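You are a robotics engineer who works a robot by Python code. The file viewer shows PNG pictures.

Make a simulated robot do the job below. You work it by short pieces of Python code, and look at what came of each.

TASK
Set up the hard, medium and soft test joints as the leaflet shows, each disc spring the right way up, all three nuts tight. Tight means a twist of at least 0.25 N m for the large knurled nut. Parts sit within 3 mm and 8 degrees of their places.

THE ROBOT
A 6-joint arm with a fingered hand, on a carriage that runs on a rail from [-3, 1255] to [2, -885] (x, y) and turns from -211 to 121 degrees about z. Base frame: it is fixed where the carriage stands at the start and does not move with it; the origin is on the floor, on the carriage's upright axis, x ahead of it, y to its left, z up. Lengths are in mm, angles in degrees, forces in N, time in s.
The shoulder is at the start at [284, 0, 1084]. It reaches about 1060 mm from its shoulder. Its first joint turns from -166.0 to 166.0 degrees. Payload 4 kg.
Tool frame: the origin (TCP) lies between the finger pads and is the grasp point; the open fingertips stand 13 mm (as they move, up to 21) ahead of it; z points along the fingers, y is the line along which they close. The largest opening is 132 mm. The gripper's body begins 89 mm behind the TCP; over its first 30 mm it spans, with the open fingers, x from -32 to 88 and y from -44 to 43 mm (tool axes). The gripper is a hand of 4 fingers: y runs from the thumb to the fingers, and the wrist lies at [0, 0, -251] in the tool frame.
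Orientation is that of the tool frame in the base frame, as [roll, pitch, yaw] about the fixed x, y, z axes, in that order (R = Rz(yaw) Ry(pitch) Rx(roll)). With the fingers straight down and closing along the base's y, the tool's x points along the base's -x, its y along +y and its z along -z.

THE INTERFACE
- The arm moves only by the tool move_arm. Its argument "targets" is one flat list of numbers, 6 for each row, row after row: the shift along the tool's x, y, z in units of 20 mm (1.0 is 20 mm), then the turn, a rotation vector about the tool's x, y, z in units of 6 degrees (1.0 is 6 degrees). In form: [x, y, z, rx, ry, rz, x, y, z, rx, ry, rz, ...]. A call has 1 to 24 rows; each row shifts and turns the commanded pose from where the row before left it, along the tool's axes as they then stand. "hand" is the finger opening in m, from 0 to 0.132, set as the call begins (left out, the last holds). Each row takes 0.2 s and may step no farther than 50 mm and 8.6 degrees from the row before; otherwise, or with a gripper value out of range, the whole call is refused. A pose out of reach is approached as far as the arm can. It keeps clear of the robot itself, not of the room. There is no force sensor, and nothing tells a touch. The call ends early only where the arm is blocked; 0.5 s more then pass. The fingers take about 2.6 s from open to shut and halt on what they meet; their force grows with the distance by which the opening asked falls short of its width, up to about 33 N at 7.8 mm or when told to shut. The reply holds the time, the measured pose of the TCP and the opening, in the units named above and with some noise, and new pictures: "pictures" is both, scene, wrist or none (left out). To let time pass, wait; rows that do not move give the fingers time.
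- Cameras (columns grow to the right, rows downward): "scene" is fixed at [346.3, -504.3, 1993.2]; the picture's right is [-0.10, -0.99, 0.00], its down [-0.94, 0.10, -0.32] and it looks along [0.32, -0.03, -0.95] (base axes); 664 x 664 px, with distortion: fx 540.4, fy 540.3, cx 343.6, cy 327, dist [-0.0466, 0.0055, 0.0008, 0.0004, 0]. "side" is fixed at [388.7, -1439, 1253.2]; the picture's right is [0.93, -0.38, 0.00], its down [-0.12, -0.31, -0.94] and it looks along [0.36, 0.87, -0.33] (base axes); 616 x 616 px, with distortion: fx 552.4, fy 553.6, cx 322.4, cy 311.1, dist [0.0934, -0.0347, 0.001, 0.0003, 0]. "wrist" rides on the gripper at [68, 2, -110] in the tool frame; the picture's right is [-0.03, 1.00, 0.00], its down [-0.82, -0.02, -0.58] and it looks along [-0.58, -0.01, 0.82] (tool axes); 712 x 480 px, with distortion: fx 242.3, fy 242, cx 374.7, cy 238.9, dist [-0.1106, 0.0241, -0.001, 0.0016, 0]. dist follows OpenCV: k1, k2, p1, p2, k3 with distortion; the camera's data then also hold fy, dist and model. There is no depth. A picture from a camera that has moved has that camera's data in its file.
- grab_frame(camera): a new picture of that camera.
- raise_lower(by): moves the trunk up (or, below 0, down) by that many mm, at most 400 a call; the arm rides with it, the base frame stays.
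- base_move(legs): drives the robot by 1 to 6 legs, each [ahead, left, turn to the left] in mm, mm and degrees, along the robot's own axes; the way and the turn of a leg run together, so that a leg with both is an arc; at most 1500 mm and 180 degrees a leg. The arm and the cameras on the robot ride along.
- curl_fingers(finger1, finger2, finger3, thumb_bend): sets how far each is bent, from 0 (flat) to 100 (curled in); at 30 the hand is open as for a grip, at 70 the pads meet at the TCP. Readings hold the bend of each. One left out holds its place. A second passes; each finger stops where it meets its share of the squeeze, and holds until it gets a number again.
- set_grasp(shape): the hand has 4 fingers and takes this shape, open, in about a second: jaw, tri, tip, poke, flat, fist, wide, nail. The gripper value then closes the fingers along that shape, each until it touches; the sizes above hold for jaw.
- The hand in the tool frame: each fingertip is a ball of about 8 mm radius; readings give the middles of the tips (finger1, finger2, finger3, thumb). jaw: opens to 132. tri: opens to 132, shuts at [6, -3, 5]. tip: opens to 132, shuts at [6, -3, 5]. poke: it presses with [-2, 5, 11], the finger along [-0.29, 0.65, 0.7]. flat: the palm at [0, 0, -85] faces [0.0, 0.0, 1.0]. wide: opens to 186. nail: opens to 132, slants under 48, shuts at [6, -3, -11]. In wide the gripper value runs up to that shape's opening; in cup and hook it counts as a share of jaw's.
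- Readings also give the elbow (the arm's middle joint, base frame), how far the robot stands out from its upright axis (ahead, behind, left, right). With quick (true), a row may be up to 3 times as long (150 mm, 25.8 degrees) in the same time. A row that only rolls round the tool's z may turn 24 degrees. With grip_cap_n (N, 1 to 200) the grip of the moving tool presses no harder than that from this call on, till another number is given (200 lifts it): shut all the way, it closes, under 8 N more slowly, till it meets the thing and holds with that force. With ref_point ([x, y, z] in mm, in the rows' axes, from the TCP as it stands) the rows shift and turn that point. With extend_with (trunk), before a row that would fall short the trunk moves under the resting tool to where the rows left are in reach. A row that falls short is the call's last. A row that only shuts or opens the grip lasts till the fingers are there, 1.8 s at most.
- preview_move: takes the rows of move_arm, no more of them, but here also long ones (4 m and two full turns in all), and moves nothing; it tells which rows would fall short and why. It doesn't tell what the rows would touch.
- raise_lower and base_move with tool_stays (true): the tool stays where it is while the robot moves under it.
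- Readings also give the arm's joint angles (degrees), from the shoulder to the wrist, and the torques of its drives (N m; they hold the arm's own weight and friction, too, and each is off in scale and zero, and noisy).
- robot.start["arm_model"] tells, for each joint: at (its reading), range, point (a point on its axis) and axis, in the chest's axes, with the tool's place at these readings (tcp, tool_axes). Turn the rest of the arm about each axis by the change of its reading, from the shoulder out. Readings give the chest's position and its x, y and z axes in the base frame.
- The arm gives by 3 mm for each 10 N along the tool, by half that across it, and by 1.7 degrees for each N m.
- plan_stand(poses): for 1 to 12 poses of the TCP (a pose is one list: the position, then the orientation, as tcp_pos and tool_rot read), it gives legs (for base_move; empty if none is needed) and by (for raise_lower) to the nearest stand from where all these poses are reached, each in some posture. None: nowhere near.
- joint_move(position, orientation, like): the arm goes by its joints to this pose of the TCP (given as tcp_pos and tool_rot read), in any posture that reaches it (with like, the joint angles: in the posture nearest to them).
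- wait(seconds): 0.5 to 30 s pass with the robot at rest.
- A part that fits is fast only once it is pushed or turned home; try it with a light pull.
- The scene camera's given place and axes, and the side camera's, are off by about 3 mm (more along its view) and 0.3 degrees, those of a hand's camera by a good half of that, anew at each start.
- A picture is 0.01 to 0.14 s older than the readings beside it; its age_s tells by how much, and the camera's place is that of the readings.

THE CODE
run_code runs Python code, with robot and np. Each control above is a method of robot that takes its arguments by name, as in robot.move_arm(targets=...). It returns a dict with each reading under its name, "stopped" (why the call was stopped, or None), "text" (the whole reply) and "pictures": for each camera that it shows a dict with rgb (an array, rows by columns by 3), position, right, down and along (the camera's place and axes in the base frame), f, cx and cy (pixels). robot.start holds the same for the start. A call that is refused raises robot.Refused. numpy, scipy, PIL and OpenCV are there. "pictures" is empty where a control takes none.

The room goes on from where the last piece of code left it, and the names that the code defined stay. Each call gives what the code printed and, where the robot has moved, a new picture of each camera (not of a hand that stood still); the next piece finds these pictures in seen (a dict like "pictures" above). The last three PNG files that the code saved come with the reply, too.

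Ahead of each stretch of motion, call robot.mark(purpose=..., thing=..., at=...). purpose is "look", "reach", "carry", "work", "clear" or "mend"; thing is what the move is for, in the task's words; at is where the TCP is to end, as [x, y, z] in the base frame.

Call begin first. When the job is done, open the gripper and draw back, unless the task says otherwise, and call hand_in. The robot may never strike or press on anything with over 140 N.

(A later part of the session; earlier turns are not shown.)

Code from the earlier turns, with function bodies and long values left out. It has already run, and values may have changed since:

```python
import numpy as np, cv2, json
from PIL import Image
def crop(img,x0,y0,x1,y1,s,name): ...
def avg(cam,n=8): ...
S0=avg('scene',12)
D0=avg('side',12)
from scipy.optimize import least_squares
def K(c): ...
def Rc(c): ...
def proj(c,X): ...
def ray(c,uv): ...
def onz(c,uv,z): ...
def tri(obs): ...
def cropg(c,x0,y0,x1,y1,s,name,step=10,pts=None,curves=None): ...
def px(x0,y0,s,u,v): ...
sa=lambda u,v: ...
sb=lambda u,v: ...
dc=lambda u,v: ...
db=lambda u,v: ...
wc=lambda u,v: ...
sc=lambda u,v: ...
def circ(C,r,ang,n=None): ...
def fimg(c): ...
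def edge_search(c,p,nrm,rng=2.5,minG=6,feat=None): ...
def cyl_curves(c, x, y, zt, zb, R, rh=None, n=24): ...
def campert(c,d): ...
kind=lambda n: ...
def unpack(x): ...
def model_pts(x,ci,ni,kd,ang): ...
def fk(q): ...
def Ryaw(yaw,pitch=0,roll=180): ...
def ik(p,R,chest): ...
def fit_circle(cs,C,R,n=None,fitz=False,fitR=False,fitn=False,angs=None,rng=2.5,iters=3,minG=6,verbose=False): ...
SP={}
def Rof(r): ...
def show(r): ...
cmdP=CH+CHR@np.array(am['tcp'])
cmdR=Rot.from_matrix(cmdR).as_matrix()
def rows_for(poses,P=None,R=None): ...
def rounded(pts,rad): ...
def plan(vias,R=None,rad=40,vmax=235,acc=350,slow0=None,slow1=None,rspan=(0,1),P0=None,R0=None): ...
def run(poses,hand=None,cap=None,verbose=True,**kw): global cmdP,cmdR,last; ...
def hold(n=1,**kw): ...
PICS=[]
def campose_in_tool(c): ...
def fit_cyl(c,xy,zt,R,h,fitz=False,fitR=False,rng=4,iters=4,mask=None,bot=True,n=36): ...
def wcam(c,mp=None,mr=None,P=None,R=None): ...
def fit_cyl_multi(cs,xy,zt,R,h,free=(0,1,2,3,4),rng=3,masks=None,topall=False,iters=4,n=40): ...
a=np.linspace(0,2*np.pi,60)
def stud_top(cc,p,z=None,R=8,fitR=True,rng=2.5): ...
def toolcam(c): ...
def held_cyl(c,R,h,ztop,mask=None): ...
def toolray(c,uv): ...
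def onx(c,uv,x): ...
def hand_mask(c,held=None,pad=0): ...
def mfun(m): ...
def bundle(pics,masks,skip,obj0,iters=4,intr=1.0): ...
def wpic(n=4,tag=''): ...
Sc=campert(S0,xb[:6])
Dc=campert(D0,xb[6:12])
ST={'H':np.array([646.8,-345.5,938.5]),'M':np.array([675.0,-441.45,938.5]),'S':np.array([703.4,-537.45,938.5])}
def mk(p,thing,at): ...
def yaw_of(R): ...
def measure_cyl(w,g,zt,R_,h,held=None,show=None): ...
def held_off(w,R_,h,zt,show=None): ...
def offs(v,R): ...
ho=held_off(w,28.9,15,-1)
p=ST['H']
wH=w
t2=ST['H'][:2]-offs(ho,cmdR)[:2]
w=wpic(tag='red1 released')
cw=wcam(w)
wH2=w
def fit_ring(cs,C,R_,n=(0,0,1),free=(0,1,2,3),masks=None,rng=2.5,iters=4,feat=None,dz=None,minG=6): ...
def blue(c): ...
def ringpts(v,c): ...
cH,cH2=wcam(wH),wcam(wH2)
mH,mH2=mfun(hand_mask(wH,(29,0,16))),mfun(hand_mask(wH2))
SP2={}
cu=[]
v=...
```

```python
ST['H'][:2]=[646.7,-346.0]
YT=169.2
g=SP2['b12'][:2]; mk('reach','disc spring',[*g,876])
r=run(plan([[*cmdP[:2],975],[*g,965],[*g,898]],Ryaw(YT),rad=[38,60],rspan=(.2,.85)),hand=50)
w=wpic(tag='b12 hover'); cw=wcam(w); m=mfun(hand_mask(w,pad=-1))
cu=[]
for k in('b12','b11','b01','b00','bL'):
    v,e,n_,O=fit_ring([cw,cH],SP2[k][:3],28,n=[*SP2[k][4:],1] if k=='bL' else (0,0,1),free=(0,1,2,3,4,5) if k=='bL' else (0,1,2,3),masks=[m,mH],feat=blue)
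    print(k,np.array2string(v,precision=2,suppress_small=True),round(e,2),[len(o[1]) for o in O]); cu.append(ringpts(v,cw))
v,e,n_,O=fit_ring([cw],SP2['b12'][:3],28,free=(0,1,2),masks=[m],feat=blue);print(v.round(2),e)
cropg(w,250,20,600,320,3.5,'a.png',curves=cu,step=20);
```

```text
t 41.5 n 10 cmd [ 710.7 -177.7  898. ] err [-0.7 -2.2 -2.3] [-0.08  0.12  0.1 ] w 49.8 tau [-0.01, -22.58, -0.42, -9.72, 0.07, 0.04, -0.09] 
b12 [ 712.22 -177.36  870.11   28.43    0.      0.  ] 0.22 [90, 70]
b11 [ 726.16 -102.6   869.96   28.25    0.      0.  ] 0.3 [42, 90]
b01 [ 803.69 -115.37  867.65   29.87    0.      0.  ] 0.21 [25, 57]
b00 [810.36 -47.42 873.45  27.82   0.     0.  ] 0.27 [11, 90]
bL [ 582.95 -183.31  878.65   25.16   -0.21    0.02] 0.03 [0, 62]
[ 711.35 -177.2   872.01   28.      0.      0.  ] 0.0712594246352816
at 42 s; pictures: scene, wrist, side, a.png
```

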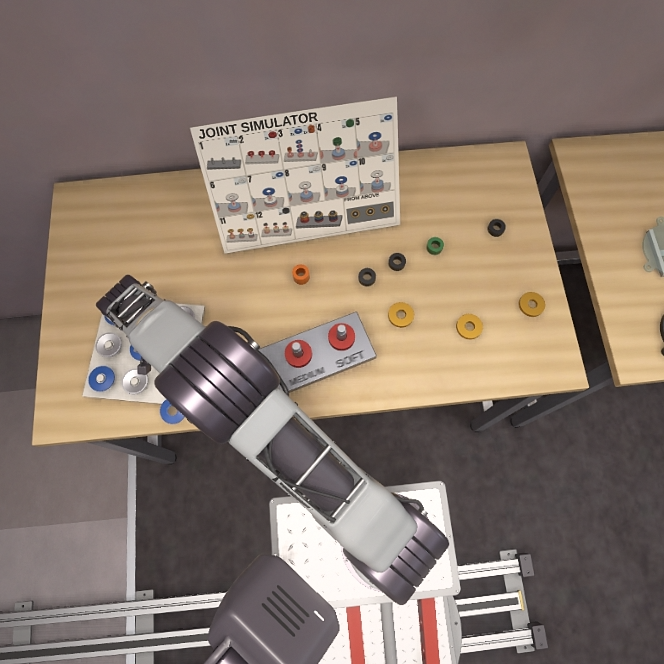

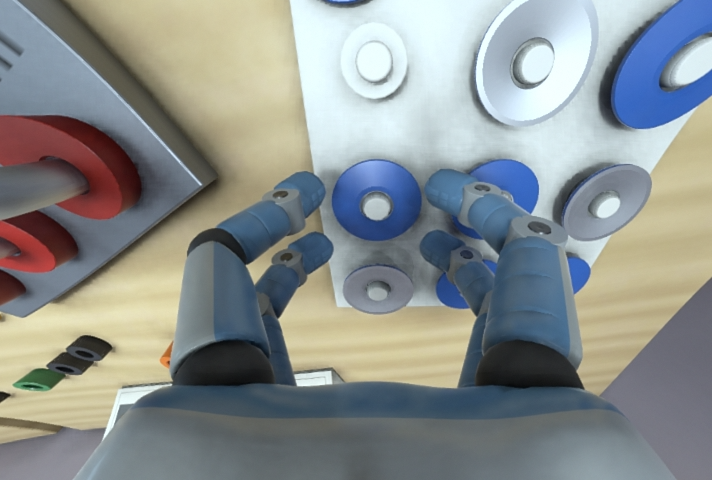

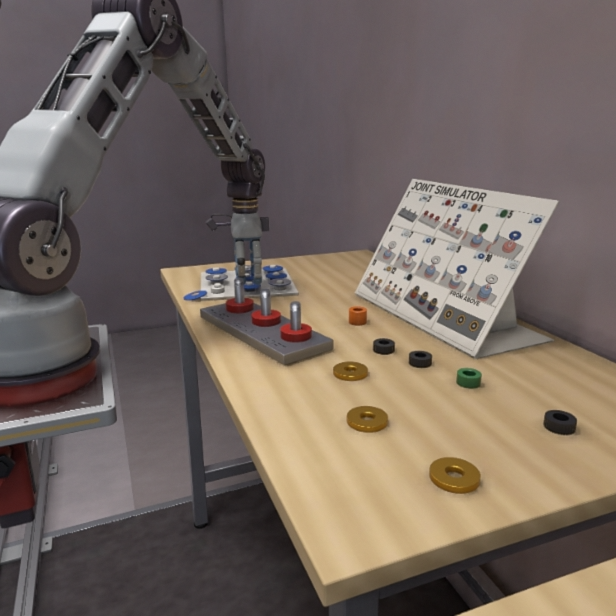

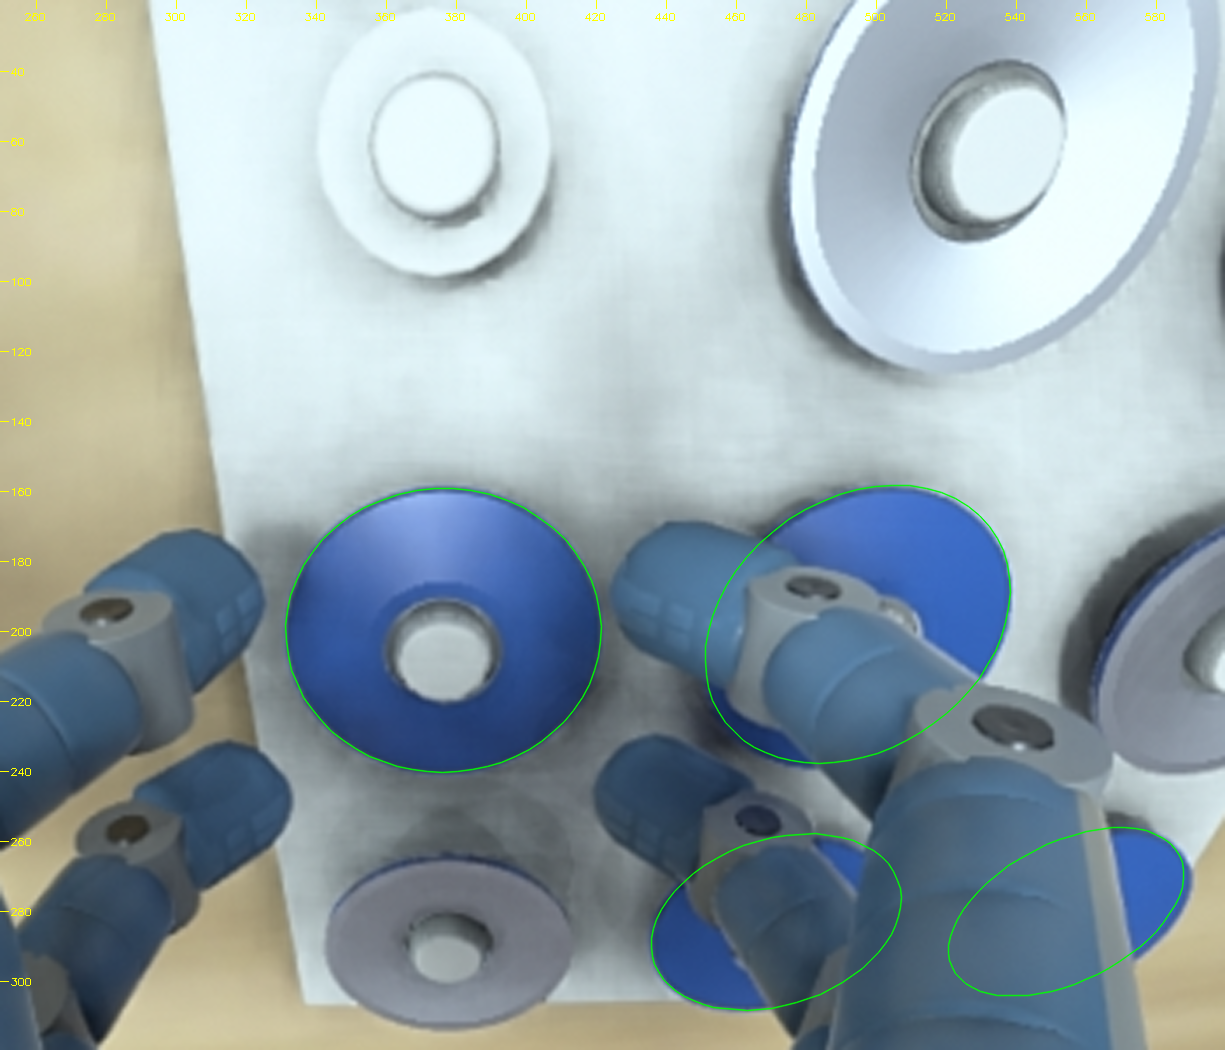

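```python
wb=w; cb=cw; mb=m
r=run(plan([[711.4,-177.7,877]],vmax=60))
w=wpic(tag='b12 low'); cw=wcam(w); m=mfun(hand_mask(w,pad=-1.5))
v,e,n_,O=fit_ring([cw,cb],[711.4,-177.2,871.5],28,free=(0,1,2,3),masks=[m,mb],feat=blue);print(v.round(2),e)
v,e,n_,O=fit_ring([cw],v[:3],28,free=(0,1,2),masks=[m],feat=blue);print(v.round(2),e)
print(r['fingertips'])
cropg(w,280,130,560,300,4.5,'a.png',curves=[ringpts(v,cw)],step=20);
cropg(avg('side',6),215,255,305,310,12,'b.png');
```

```text
t 42.5 n 3 cmd [ 711.4 -177.7  877. ] err [-0.3 -1.5  0.1] [0.02 0.1  0.1 ] w 49.8 tau [0.59, -21.55, -0.13, -8.88, 0.03, 0.05, -0.11] 
[ 715.66 -178.01  863.25   29.92    0.      0.  ] 0.16395293203742917
[ 710.78 -176.97  871.51   28.      0.      0.  ] 0.06946579592576073
[[17.3, 32.7, 5.2], [-18.0, 32.7, 4.8], [-18.1, -32.4, 4.8], [18.2, -32.7, 5.9]]
at 43 s; pictures: scene, wrist, side, a.png, b.png
```

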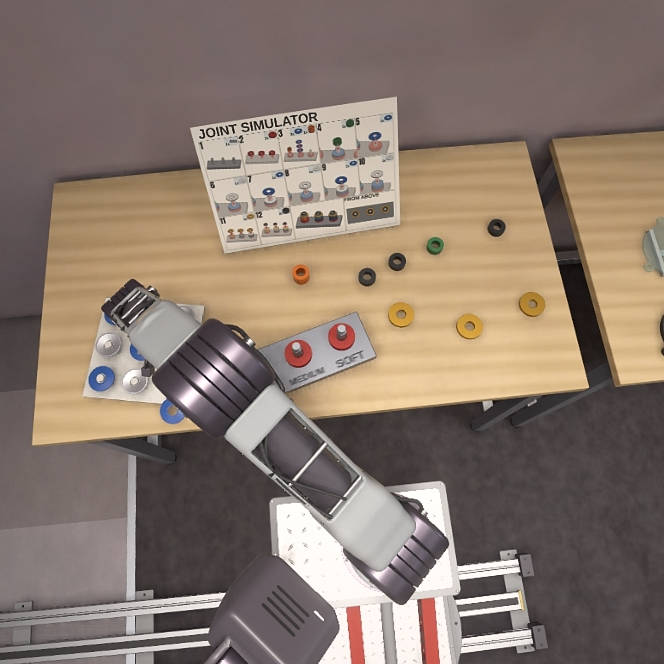

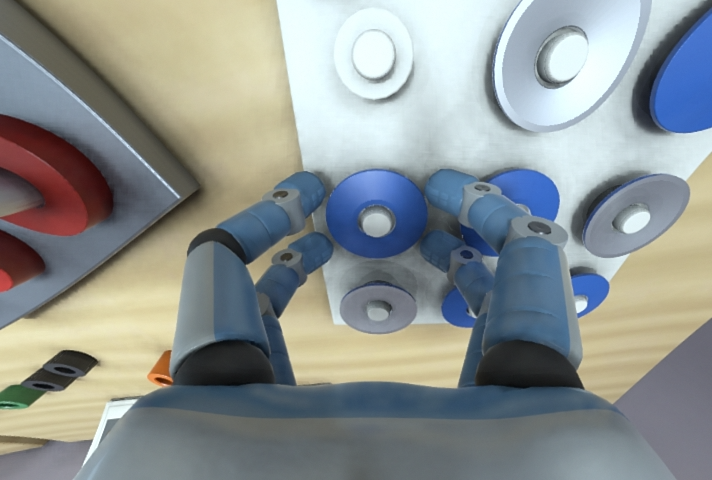

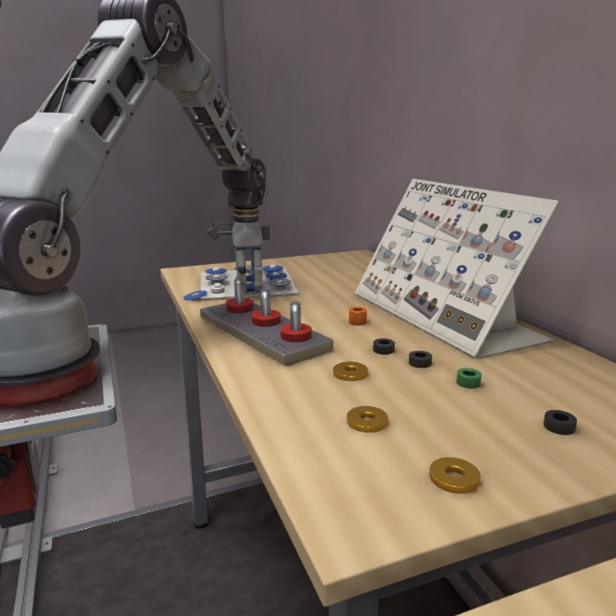

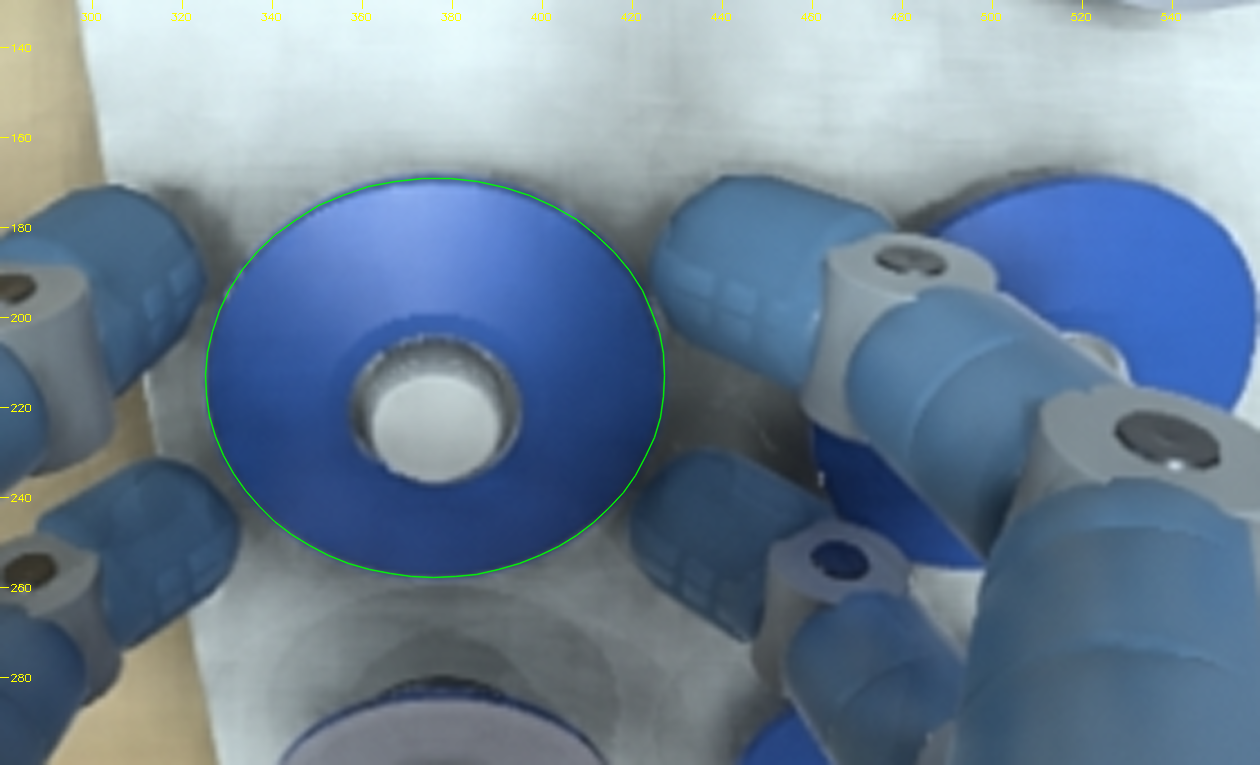

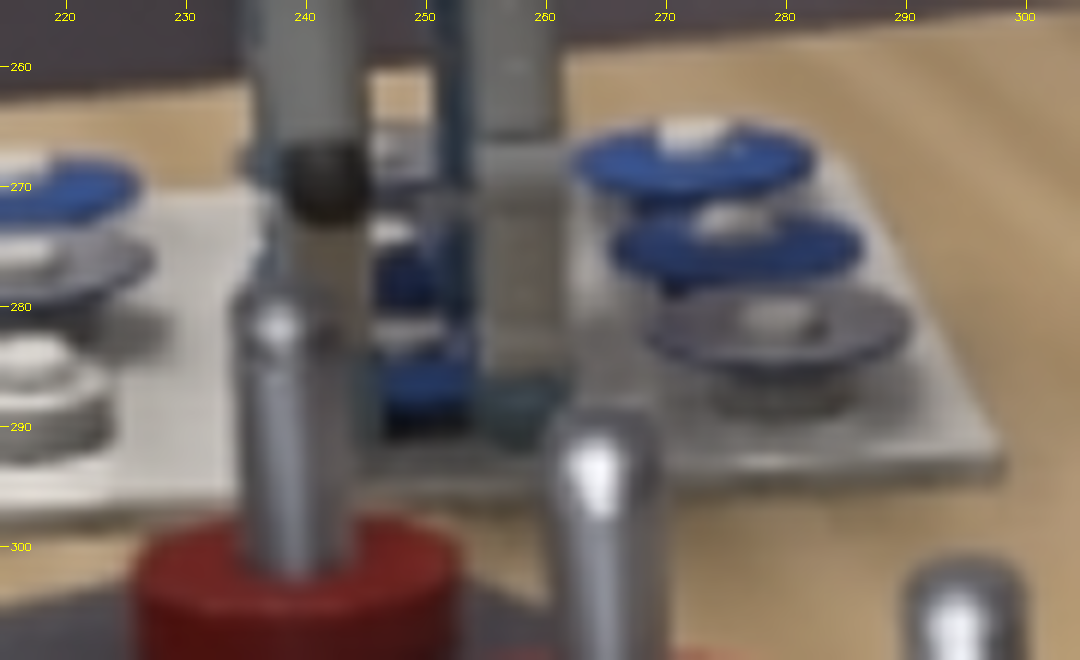

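```python
def held_ring(w,z=5,feat=blue,show=None,R_=28,tilt=True,mask=None):
    t=toolcam(w); m=mfun(hand_mask(w,pad=-1.5)) if mask is None else mask
    v,e,n_,O=fit_ring([t],[0,.5,-z],R_,free=(0,1,2),masks=[m],feat=feat,rng=4)
    v2,e2,n_,O=fit_ring([t],v[:3],R_,free=(0,1,2,4,5),masks=[m],feat=feat,rng=2)
    print('held ring',v[:3].round(2),round(e,2),'| with tilt',v2[:3].round(2),np.degrees(v2[4:]).round(1),round(e2,2),'n',n_,'w',w['r']['gripper_width'])
    if show: cropg(w,290,130,470,290,6,show,curves=[ringpts(v2,t)],step=20)
    return v2
r=hold(1,hand=0,cap=10); show(r)
w=wpic(tag='b12 grip'); hv=held_ring(w,show='a.png')
```

```text
t 43.8 n 1 cmd [ 711.4 -177.7  877. ] err [-0.3 -1.4  0.5] [-0.   0.   0.1] w 39.6 tau [0.31, -21.25, -0.16, -8.64, -0.1, 0.17, -0.03] 
t 43.8 tcp [711.1, -179.1, 877.5] rot [-180.0, 0.0, 169.3] w 39.6 stop None
   tips [[18.9, 27.3, 4.7], [-18.1, 27.4, 5.3], [-18.0, -27.1, 4.5], [18.7, -26.3, 5.4]] 
   q [-43.6, 40.4, 0.0, 97.6, -0.2, 42.0, -35.7] tau [0.31, -21.25, -0.16, -8.64, -0.1, 0.17, -0.03]
held ring [ 0.    0.48 -6.02] 0.05 | with tilt [ 0.1   0.44 -6.22] [-0.3 -0.5] 0.02 n 57 w 39.6
at 44 s; pictures: scene, wrist, side, a.png
```

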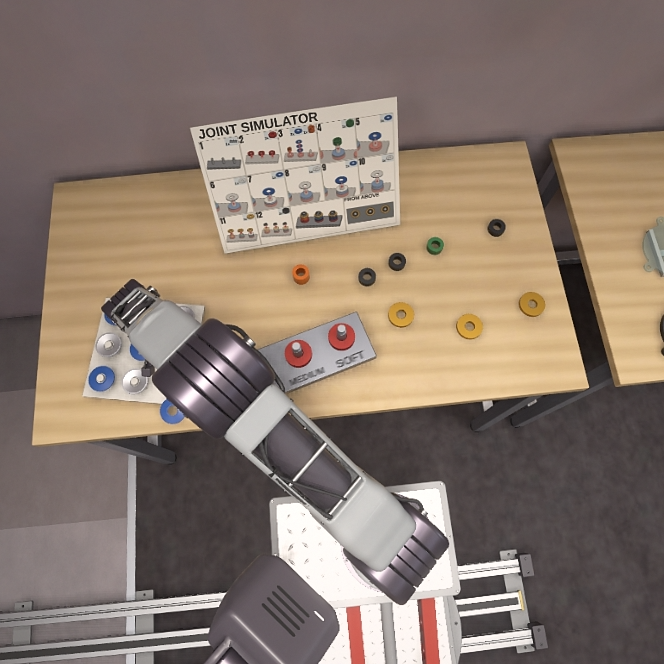

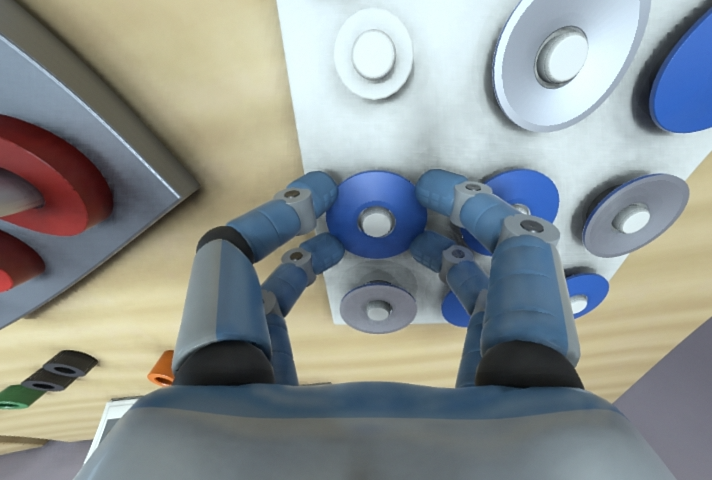

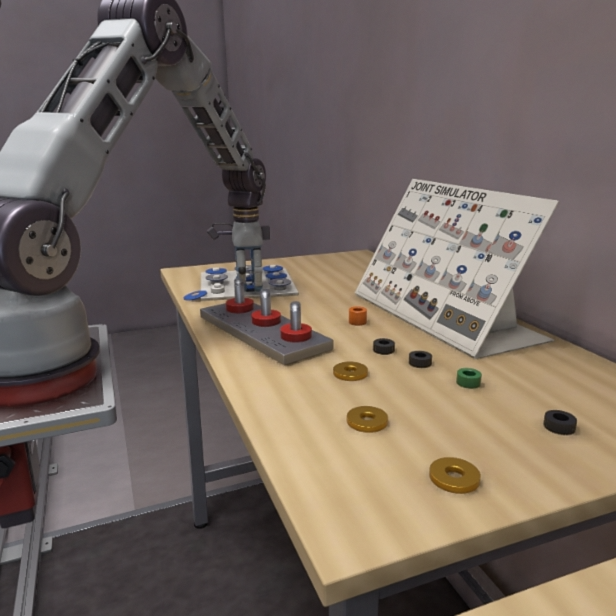

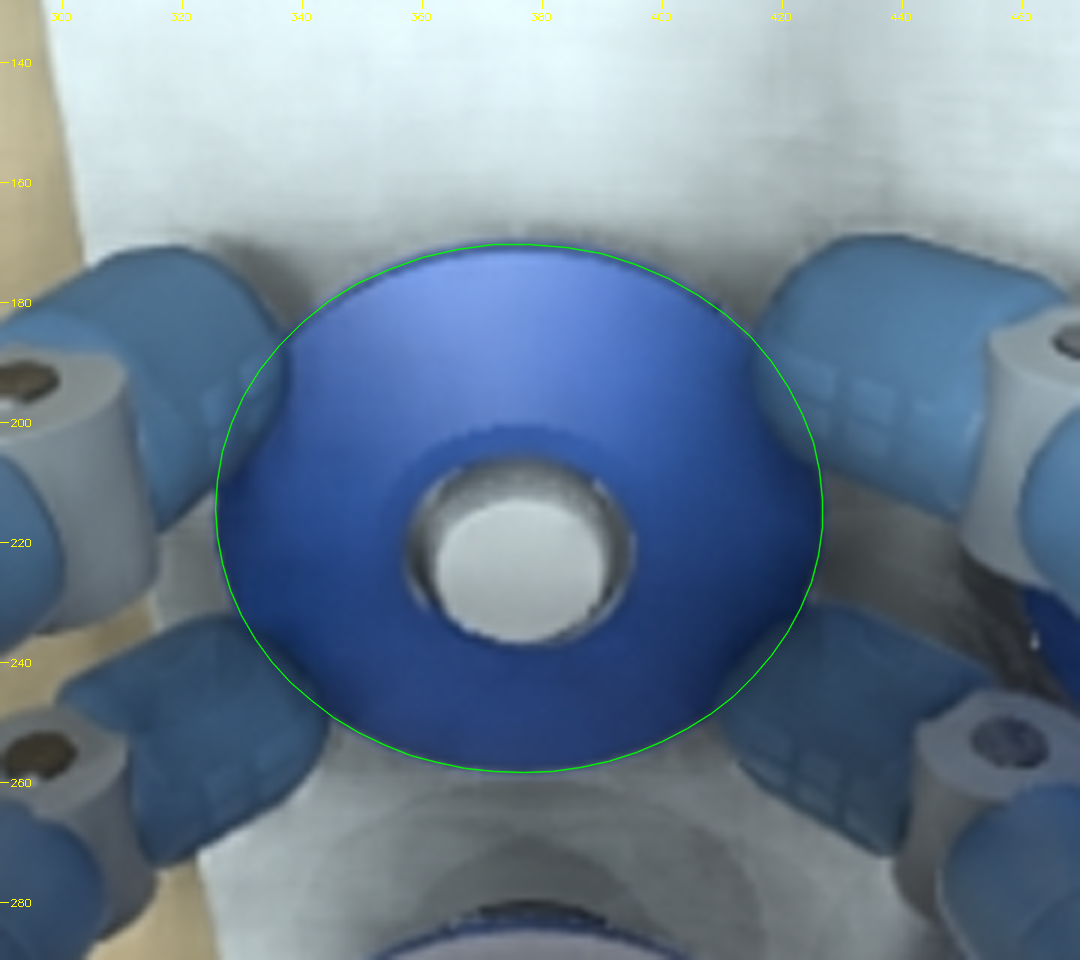

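```python
t2=ST['M'][:2]-offs(hv[:3],cmdR)[:2]
mk('carry','disc spring',[*t2,897])
r=run(plan([[*cmdP[:2],980],[*t2,980],[*t2,947]],rad=[70,24],slow0=(10,40)))
w=wpic(tag='b12 over M'); cw=wcam(w); hv=held_ring(w)
print('H',stud_top(cw,ST['H'])[0].round(2))
def over_view(w,k,hv,name='a.png',dzh=4):
    cw=wcam(w); p=ST[k]; t=toolcam(w)
    cu=[proj(cw,circ(p,8,a)),ringpts(hv,t)]
    nn=np.array([hv[4],hv[5],1]);nn/=np.linalg.norm(nn)
    cu.append(proj(t,circ(hv[:3]+nn*dzh,10.4,a,nn)))
    cropg(w,310,140,445,275,7,name,curves=cu)
over_view(w,'M',hv)
```

```text
t 46.6 n 12 cmd [ 675.  -442.2  947. ] err [-1.6 -1.2 -0.7] [0.02 0.1  0.1 ] w 32.7 tau [-0.11, -14.19, 0.05, -8.57, -0.12, 0.19, -0.08] 
held ring [-0.66 -0.49 -9.03] 0.21 | with tilt [ -0.1   -0.46 -10.24] [-1.4 -0.6] 0.02 n 46 w 32.7
H [ 647.97 -345.2   938.5     7.93    0.      0.  ]
at 47 s; pictures: scene, wrist, side, a.png
```

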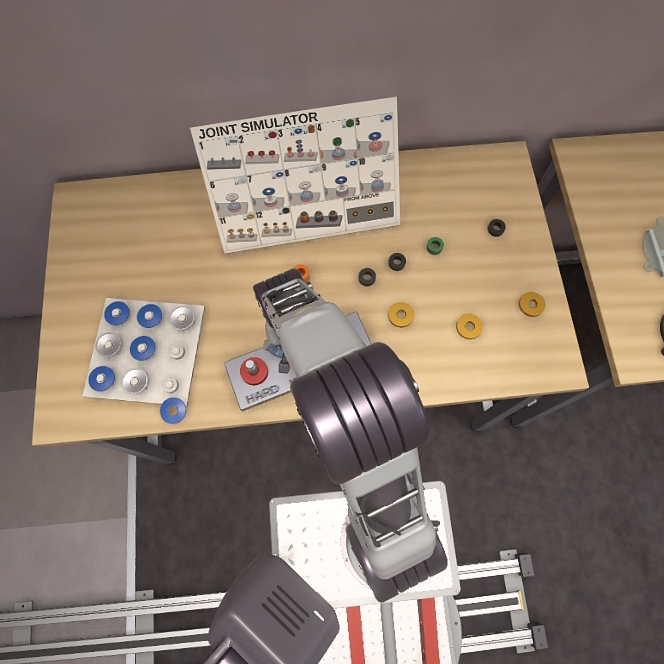

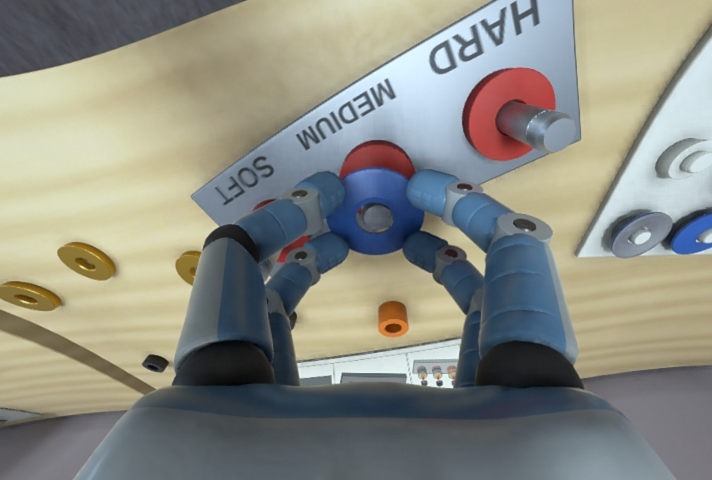

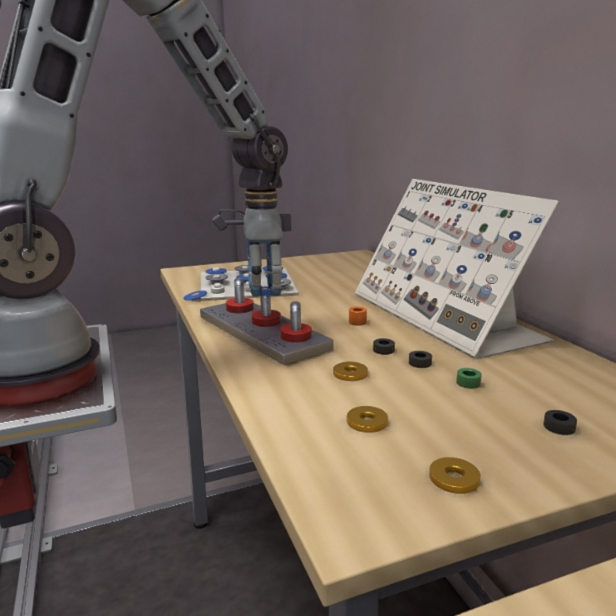

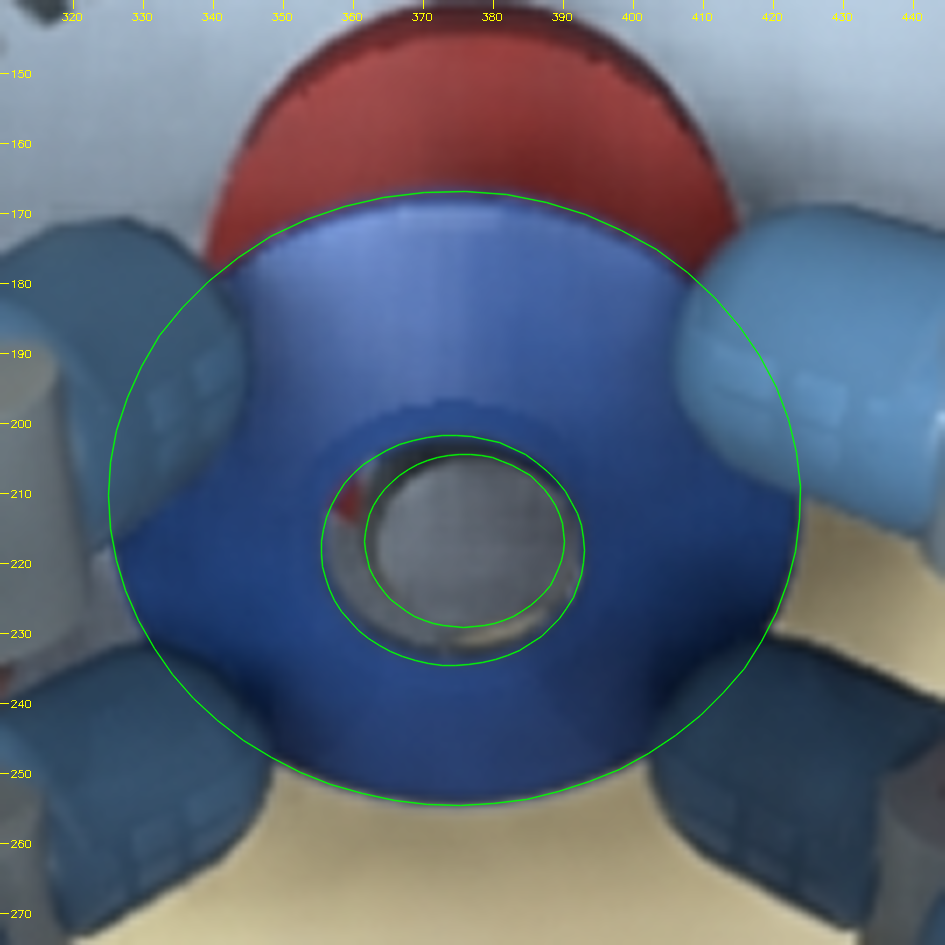

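```python
t2=cmdP[:2]+offs(np.array([0.2,1.0,0]),cmdR)[:2]
r=run(plan([[*t2,946],[*t2,903]],rad=1,vmax=70,slow0=(7,25)))
w=wpic(2,tag='b12 down M'); Image.fromarray(w['rgb']).save('a.png')
mk('clear','disc spring',[*t2,960])
r=hold(1,hand=50)
w=wpic(tag='b12 released'); cw=wcam(w)
nostud=lambda p:~((abs(p[:,0]-376)<26)&(p[:,1]>215))
v,e,n_,O=fit_ring([cw],[*ST['M'][:2],889.5],28,free=(0,1,2),masks=[lambda p:nostud(p)&mfun(hand_mask(w))(p)],feat=blue);print(v.round(2),e)
print('M',stud_top(cw,ST['M'])[0].round(2))
cropg(w,290,130,470,310,5,'b.png',curves=[ringpts(v,cw)],step=20);
```

```text
t 48.0 n 5 cmd [ 675.4 -441.3  903. ] err [-1.6 -0.8 -0.5] [0.02 0.1  0.1 ] w 32.5 tau [0.3, -14.35, 0.11, -7.0, -0.04, 0.08, -0.12] 
t 49.0 n 1 cmd [ 675.4 -441.3  903. ] err [-1.5 -0.8 -0.8] [0.02 0.1  0.1 ] w 50.1 tau [0.37, -14.96, -0.14, -7.38, -0.06, 0.11, -0.02] 
[ 674.93 -441.83  891.58   28.      0.      0.  ] 0.2064029877490895
M [ 676.12 -441.65  938.5     8.03    0.      0.  ]
at 49 s; pictures: scene, wrist, side, a.png, b.png
```

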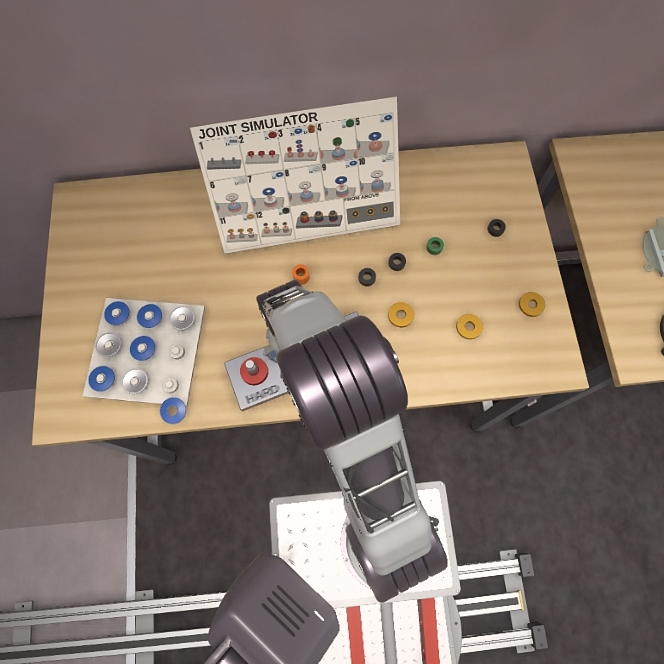

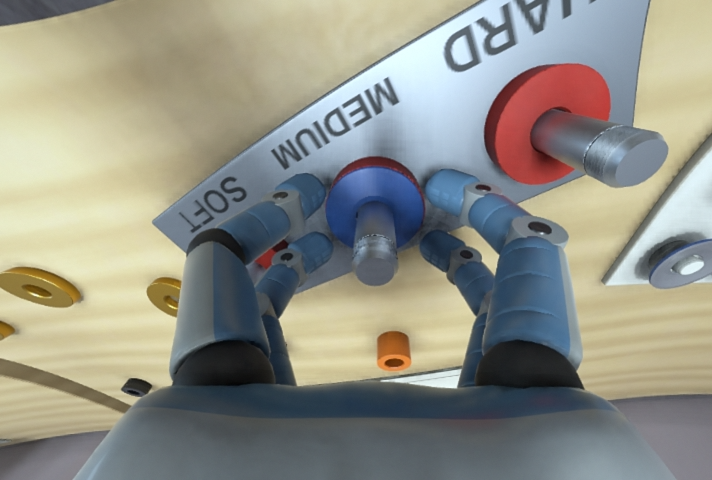

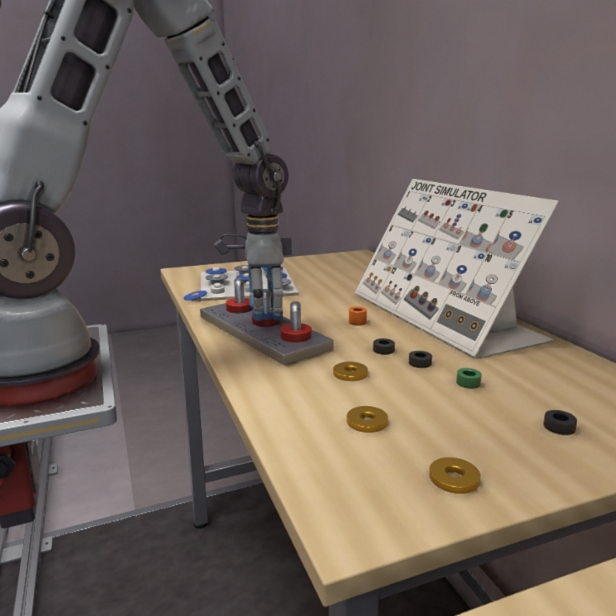

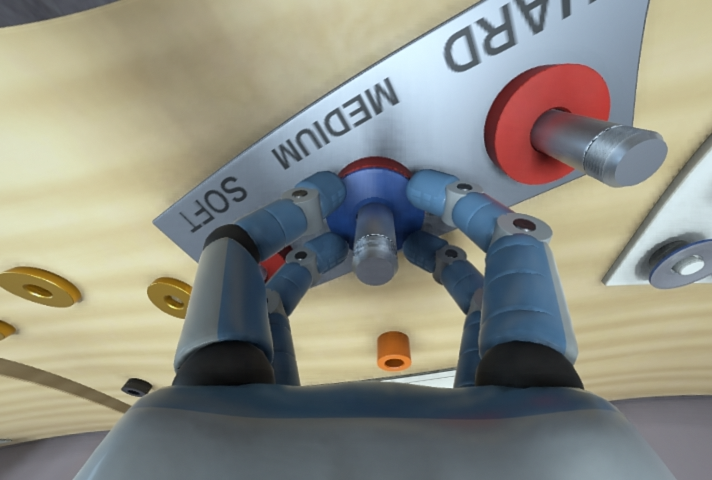

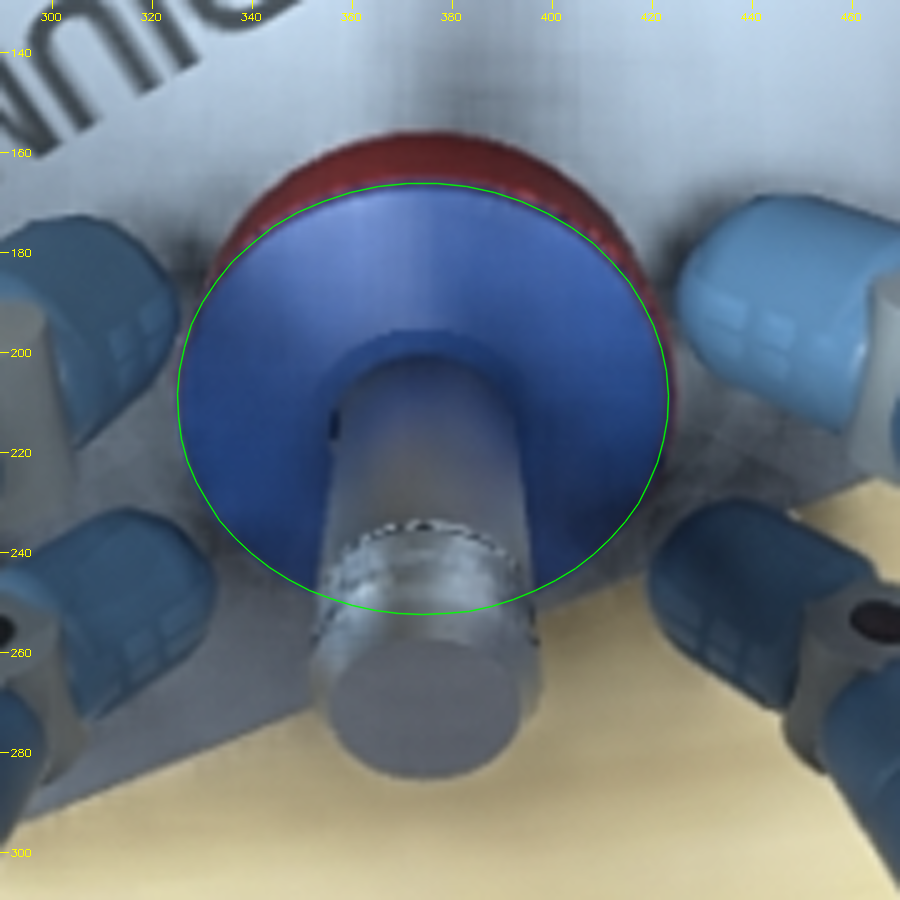

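```python
def red(c):
    f=fimg(c); return (f[...,0]-f[...,2])[...,None]
mm=mfun(hand_mask(w))
print('red H',fit_cyl(cw,ST['H'][:2]+[1,0],888.5,28.9,15,fitz=True,mask=lambda p:mm(p)&(p[:,0]<590)|mm(p)&(p[:,1]<100))[0].round(2))
for R_ in(28,28.25,28.5):
    v,e,n_,O=fit_ring([cw],[*ST['M'][:2],890.5],R_,free=(0,1,2),masks=[lambda p:nostud(p)&mm(p)&(p[:,1]>185)|(p[:,1]<170)],feat=blue);print(R_,v.round(2),e)
for R_ in(28,28.25,28.5):
    for nm,p0 in(('b12 hover',[711.4,-177.2,871.5]),):
        ww=[q for q in PICS if q['tag']==nm][0]
        v,e,n_,O=fit_ring([wcam(ww)],p0,R_,free=(0,1,2),masks=[mfun(hand_mask(ww))],feat=blue);print(R_,v.round(2),e)
        v,e,n_,O=fit_ring([wcam(ww)],v[:3],R_,free=(0,1,2),masks=[mfun(hand_mask(ww))]);print('   rgb',v.round(2),e)
        vh=fit_ring([wcam(ww)],v[:3]+[0,0,4],10.5,free=(0,1,3),feat=blue,rng=2)[0]; print('   hole',vh.round(2))
```

```text
red H [ 647.03 -345.33  889.42   28.9 ]
28 [ 674.87 -441.86  891.62   28.      0.      0.  ] 0.1915579276640662
28.25 [ 675.46 -441.99  890.54   28.25    0.      0.  ] 0.19151241995616403
28.5 [ 676.06 -442.13  889.46   28.5     0.      0.  ] 0.1916220072513099
28 [ 711.32 -177.17  872.08   28.      0.      0.  ] 0.05731589684678798
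   rgb [ 710.81 -177.    872.96   28.      0.      0.  ] 0.14629842863847975
   hole [ 710.34 -176.97  876.96   10.19    0.      0.  ]
28.25 [ 711.92 -177.29  870.87   28.25    0.      0.  ] 0.061305620107058575
   rgb [ 711.4  -177.12  871.76   28.25    0.      0.  ] 0.1462983783681306
   hole [ 710.95 -177.1   875.76   10.28    0.      0.  ]
28.5 [ 712.52 -177.41  869.66   28.5     0.      0.  ] 0.058786470642834654
   rgb [ 712.   -177.24  870.56   28.5     0.      0.  ] 0.14629826979717753
   hole [ 711.56 -177.22  874.56   10.37    0.      0.  ]
at 49 s; pictures: none, as the robot has not moved
```

```python
RS=28.35
wb=[q for q in PICS if q['tag']=='b12 hover'][0]; cb=wcam(wb); mb=mfun(hand_mask(wb))
for k in('b11','b20'):
    v,e,n_,O=fit_ring([cb],SP2[k][:3]+[1,.5,-.6],RS,free=(0,1),masks=[mb],feat=blue,rng=4);print(k,v.round(2),e)
def hover_spring(k,g,zh=897,hand=None,feat=blue,zr=870.4,ztr=978):
    mk('reach','disc spring',[*g,zr+3.5])
    run(plan([[*cmdP[:2],ztr],[*g,ztr-8],[*g,zh]],Ryaw(YT),rad=[38,65],rspan=(.2,.85)),hand=hand)
    w=wpic(tag=k+' hover'); cw=wcam(w); m=mfun(hand_mask(w,pad=-1))
    v,e,n_,O=fit_ring([cw],[*g,zr],RS,free=(0,1),masks=[m],feat=feat,rng=4)
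    v,e,n_,O=fit_ring([cw],v[:3],RS,free=(0,1,2),masks=[m],feat=feat,rng=2);print(k,v[:3].round(2),round(e,2),'shift',(v[:2]-g).round(1))
    cropg(w,290,130,470,290,4,'a.png',curves=[ringpts(v,cw)],step=20)
    return v,w
v,w=hover_spring('b11',np.array([725.8,-103.6]))
```

```text
b11 [ 726.54 -103.1   870.74   28.35    0.      0.  ] 0.2302814043417307
b20 [666.48 -13.97 870.91  28.35   0.     0.  ] 0.10066285640818179
t 52.0 n 13 cmd [ 725.8 -103.6  897. ] err [-0.1 -0.1 -1.9] [-0.08  0.12  0.1 ] w 50.3 tau [0.65, -25.16, 0.14, -10.44, 0.03, 0.03, -0.17] 
b11 [ 726.04 -103.6   870.13] 0.06 shift [0.2 0. ]
at 52 s; pictures: scene, wrist, side, a.png
```

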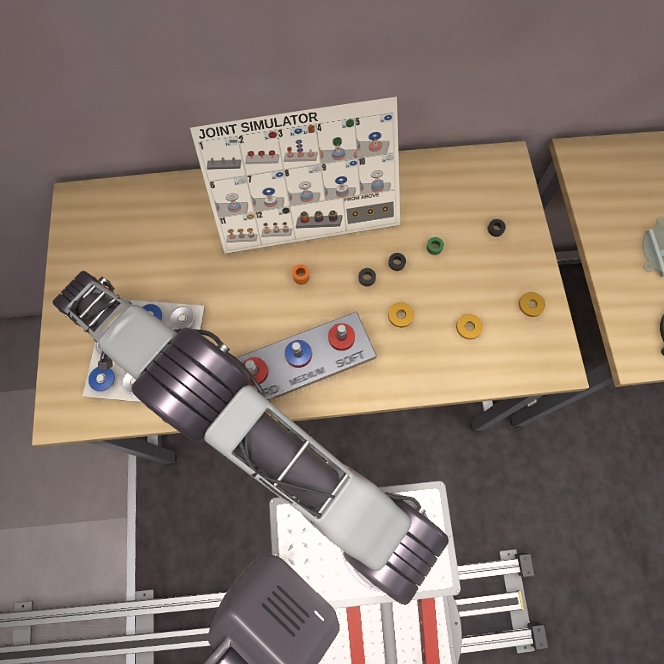

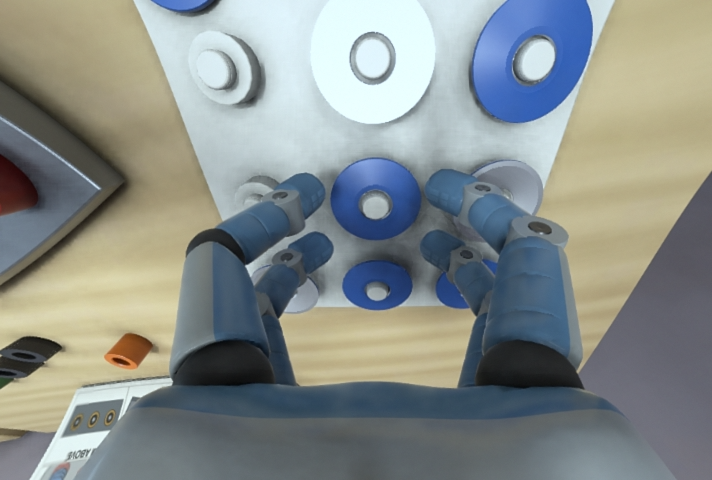

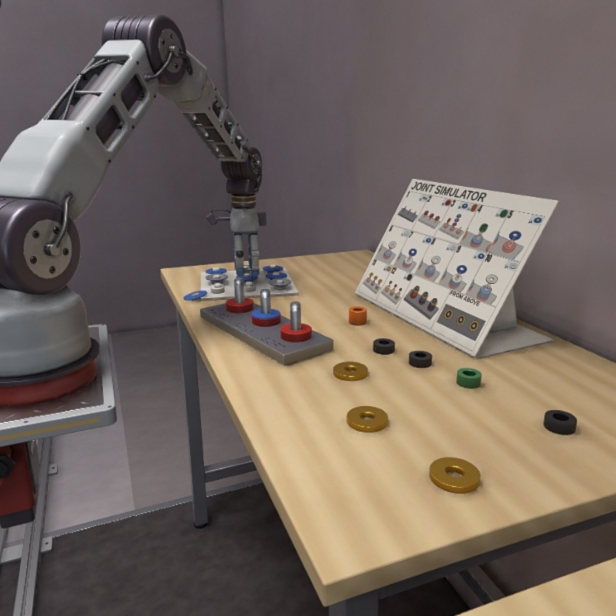

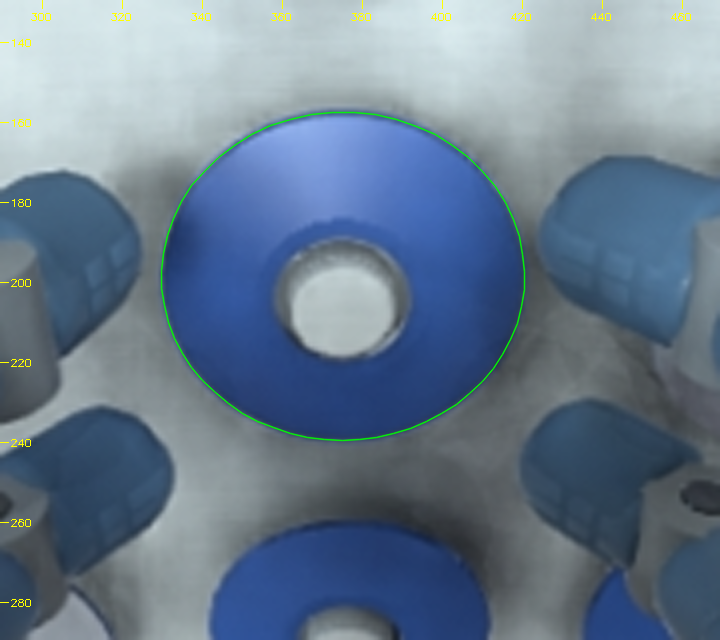

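```python
def held_ring(w,z=4,feat=blue,show=None,mask=None):
    t=toolcam(w); m=mfun(hand_mask(w,pad=-1.5)) if mask is None else mask
    v,e,n_,O=fit_ring([t],[0,.3,-z],RS,free=(0,1,2),masks=[m],feat=feat,rng=4)
    v2,e2,n_,O=fit_ring([t],v[:3],RS,free=(0,1,2,4,5),masks=[m],feat=feat,rng=2)
    print('held ring',v[:3].round(2),round(e,2),'| with tilt',v2[:3].round(2),np.degrees(v2[4:]).round(1),round(e2,2),'n',n_,'w',w['r']['gripper_width'])
    if show: cropg(w,290,130,560,290,4.5,show,curves=[ringpts(v2,t)],step=20)
    return v2
r=run(plan([[*(v[:2]-offs(np.array([.4,.2,0]),cmdR)[:2]),874]],vmax=55))
w=wpic(2,tag='b11 low'); held_ring(w,show='a.png')
r=hold(1,hand=0,cap=7); show(r)
w=wpic(tag='b11 grip'); hv=held_ring(w,show='b.png')
```

```text
t 53.0 n 3 cmd [ 725.6 -103.7  874. ] err [-0.2 -1.6  0.8] [0.02 0.1  0.1 ] w 50.3 tau [-0.19, -24.7, 0.21, -10.51, -0.02, 0.03, -0.03] 
held ring [-0.14  0.23 -4.09] 0.17 | with tilt [ 0.02  0.21 -4.48] [-0.7 -0.1] 0.04 n 86 w 50.3
t 53.9 n 1 cmd [ 725.6 -103.7  874. ] err [-0.2 -1.5  0.8] [0.02 0.1  0.1 ] w 39.7 tau [0.15, -24.87, 0.06, -10.09, 0.02, 0.07, -0.08] 
t 53.9 tcp [725.4, -105.2, 874.8] rot [-180.0, -0.1, 169.3] w 39.7 stop None
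   tips [[17.9, 29.5, 5.5], [-18.1, 27.1, 4.7], [-18.4, -26.2, 5.6], [18.5, -27.9, 5.0]] 
   q [-47.5, 47.5, 0.0, 83.5, -0.1, 49.1, -31.9] tau [0.15, -24.87, 0.06, -10.09, 0.02, 0.07, -0.08]
held ring [ 0.48  0.61 -3.82] 0.03 | with tilt [ 0.56  0.62 -4.01] [-0.2  0.1] 0.03 n 57 w 39.7
at 54 s; pictures: scene, wrist, side, a.png, b.png
```

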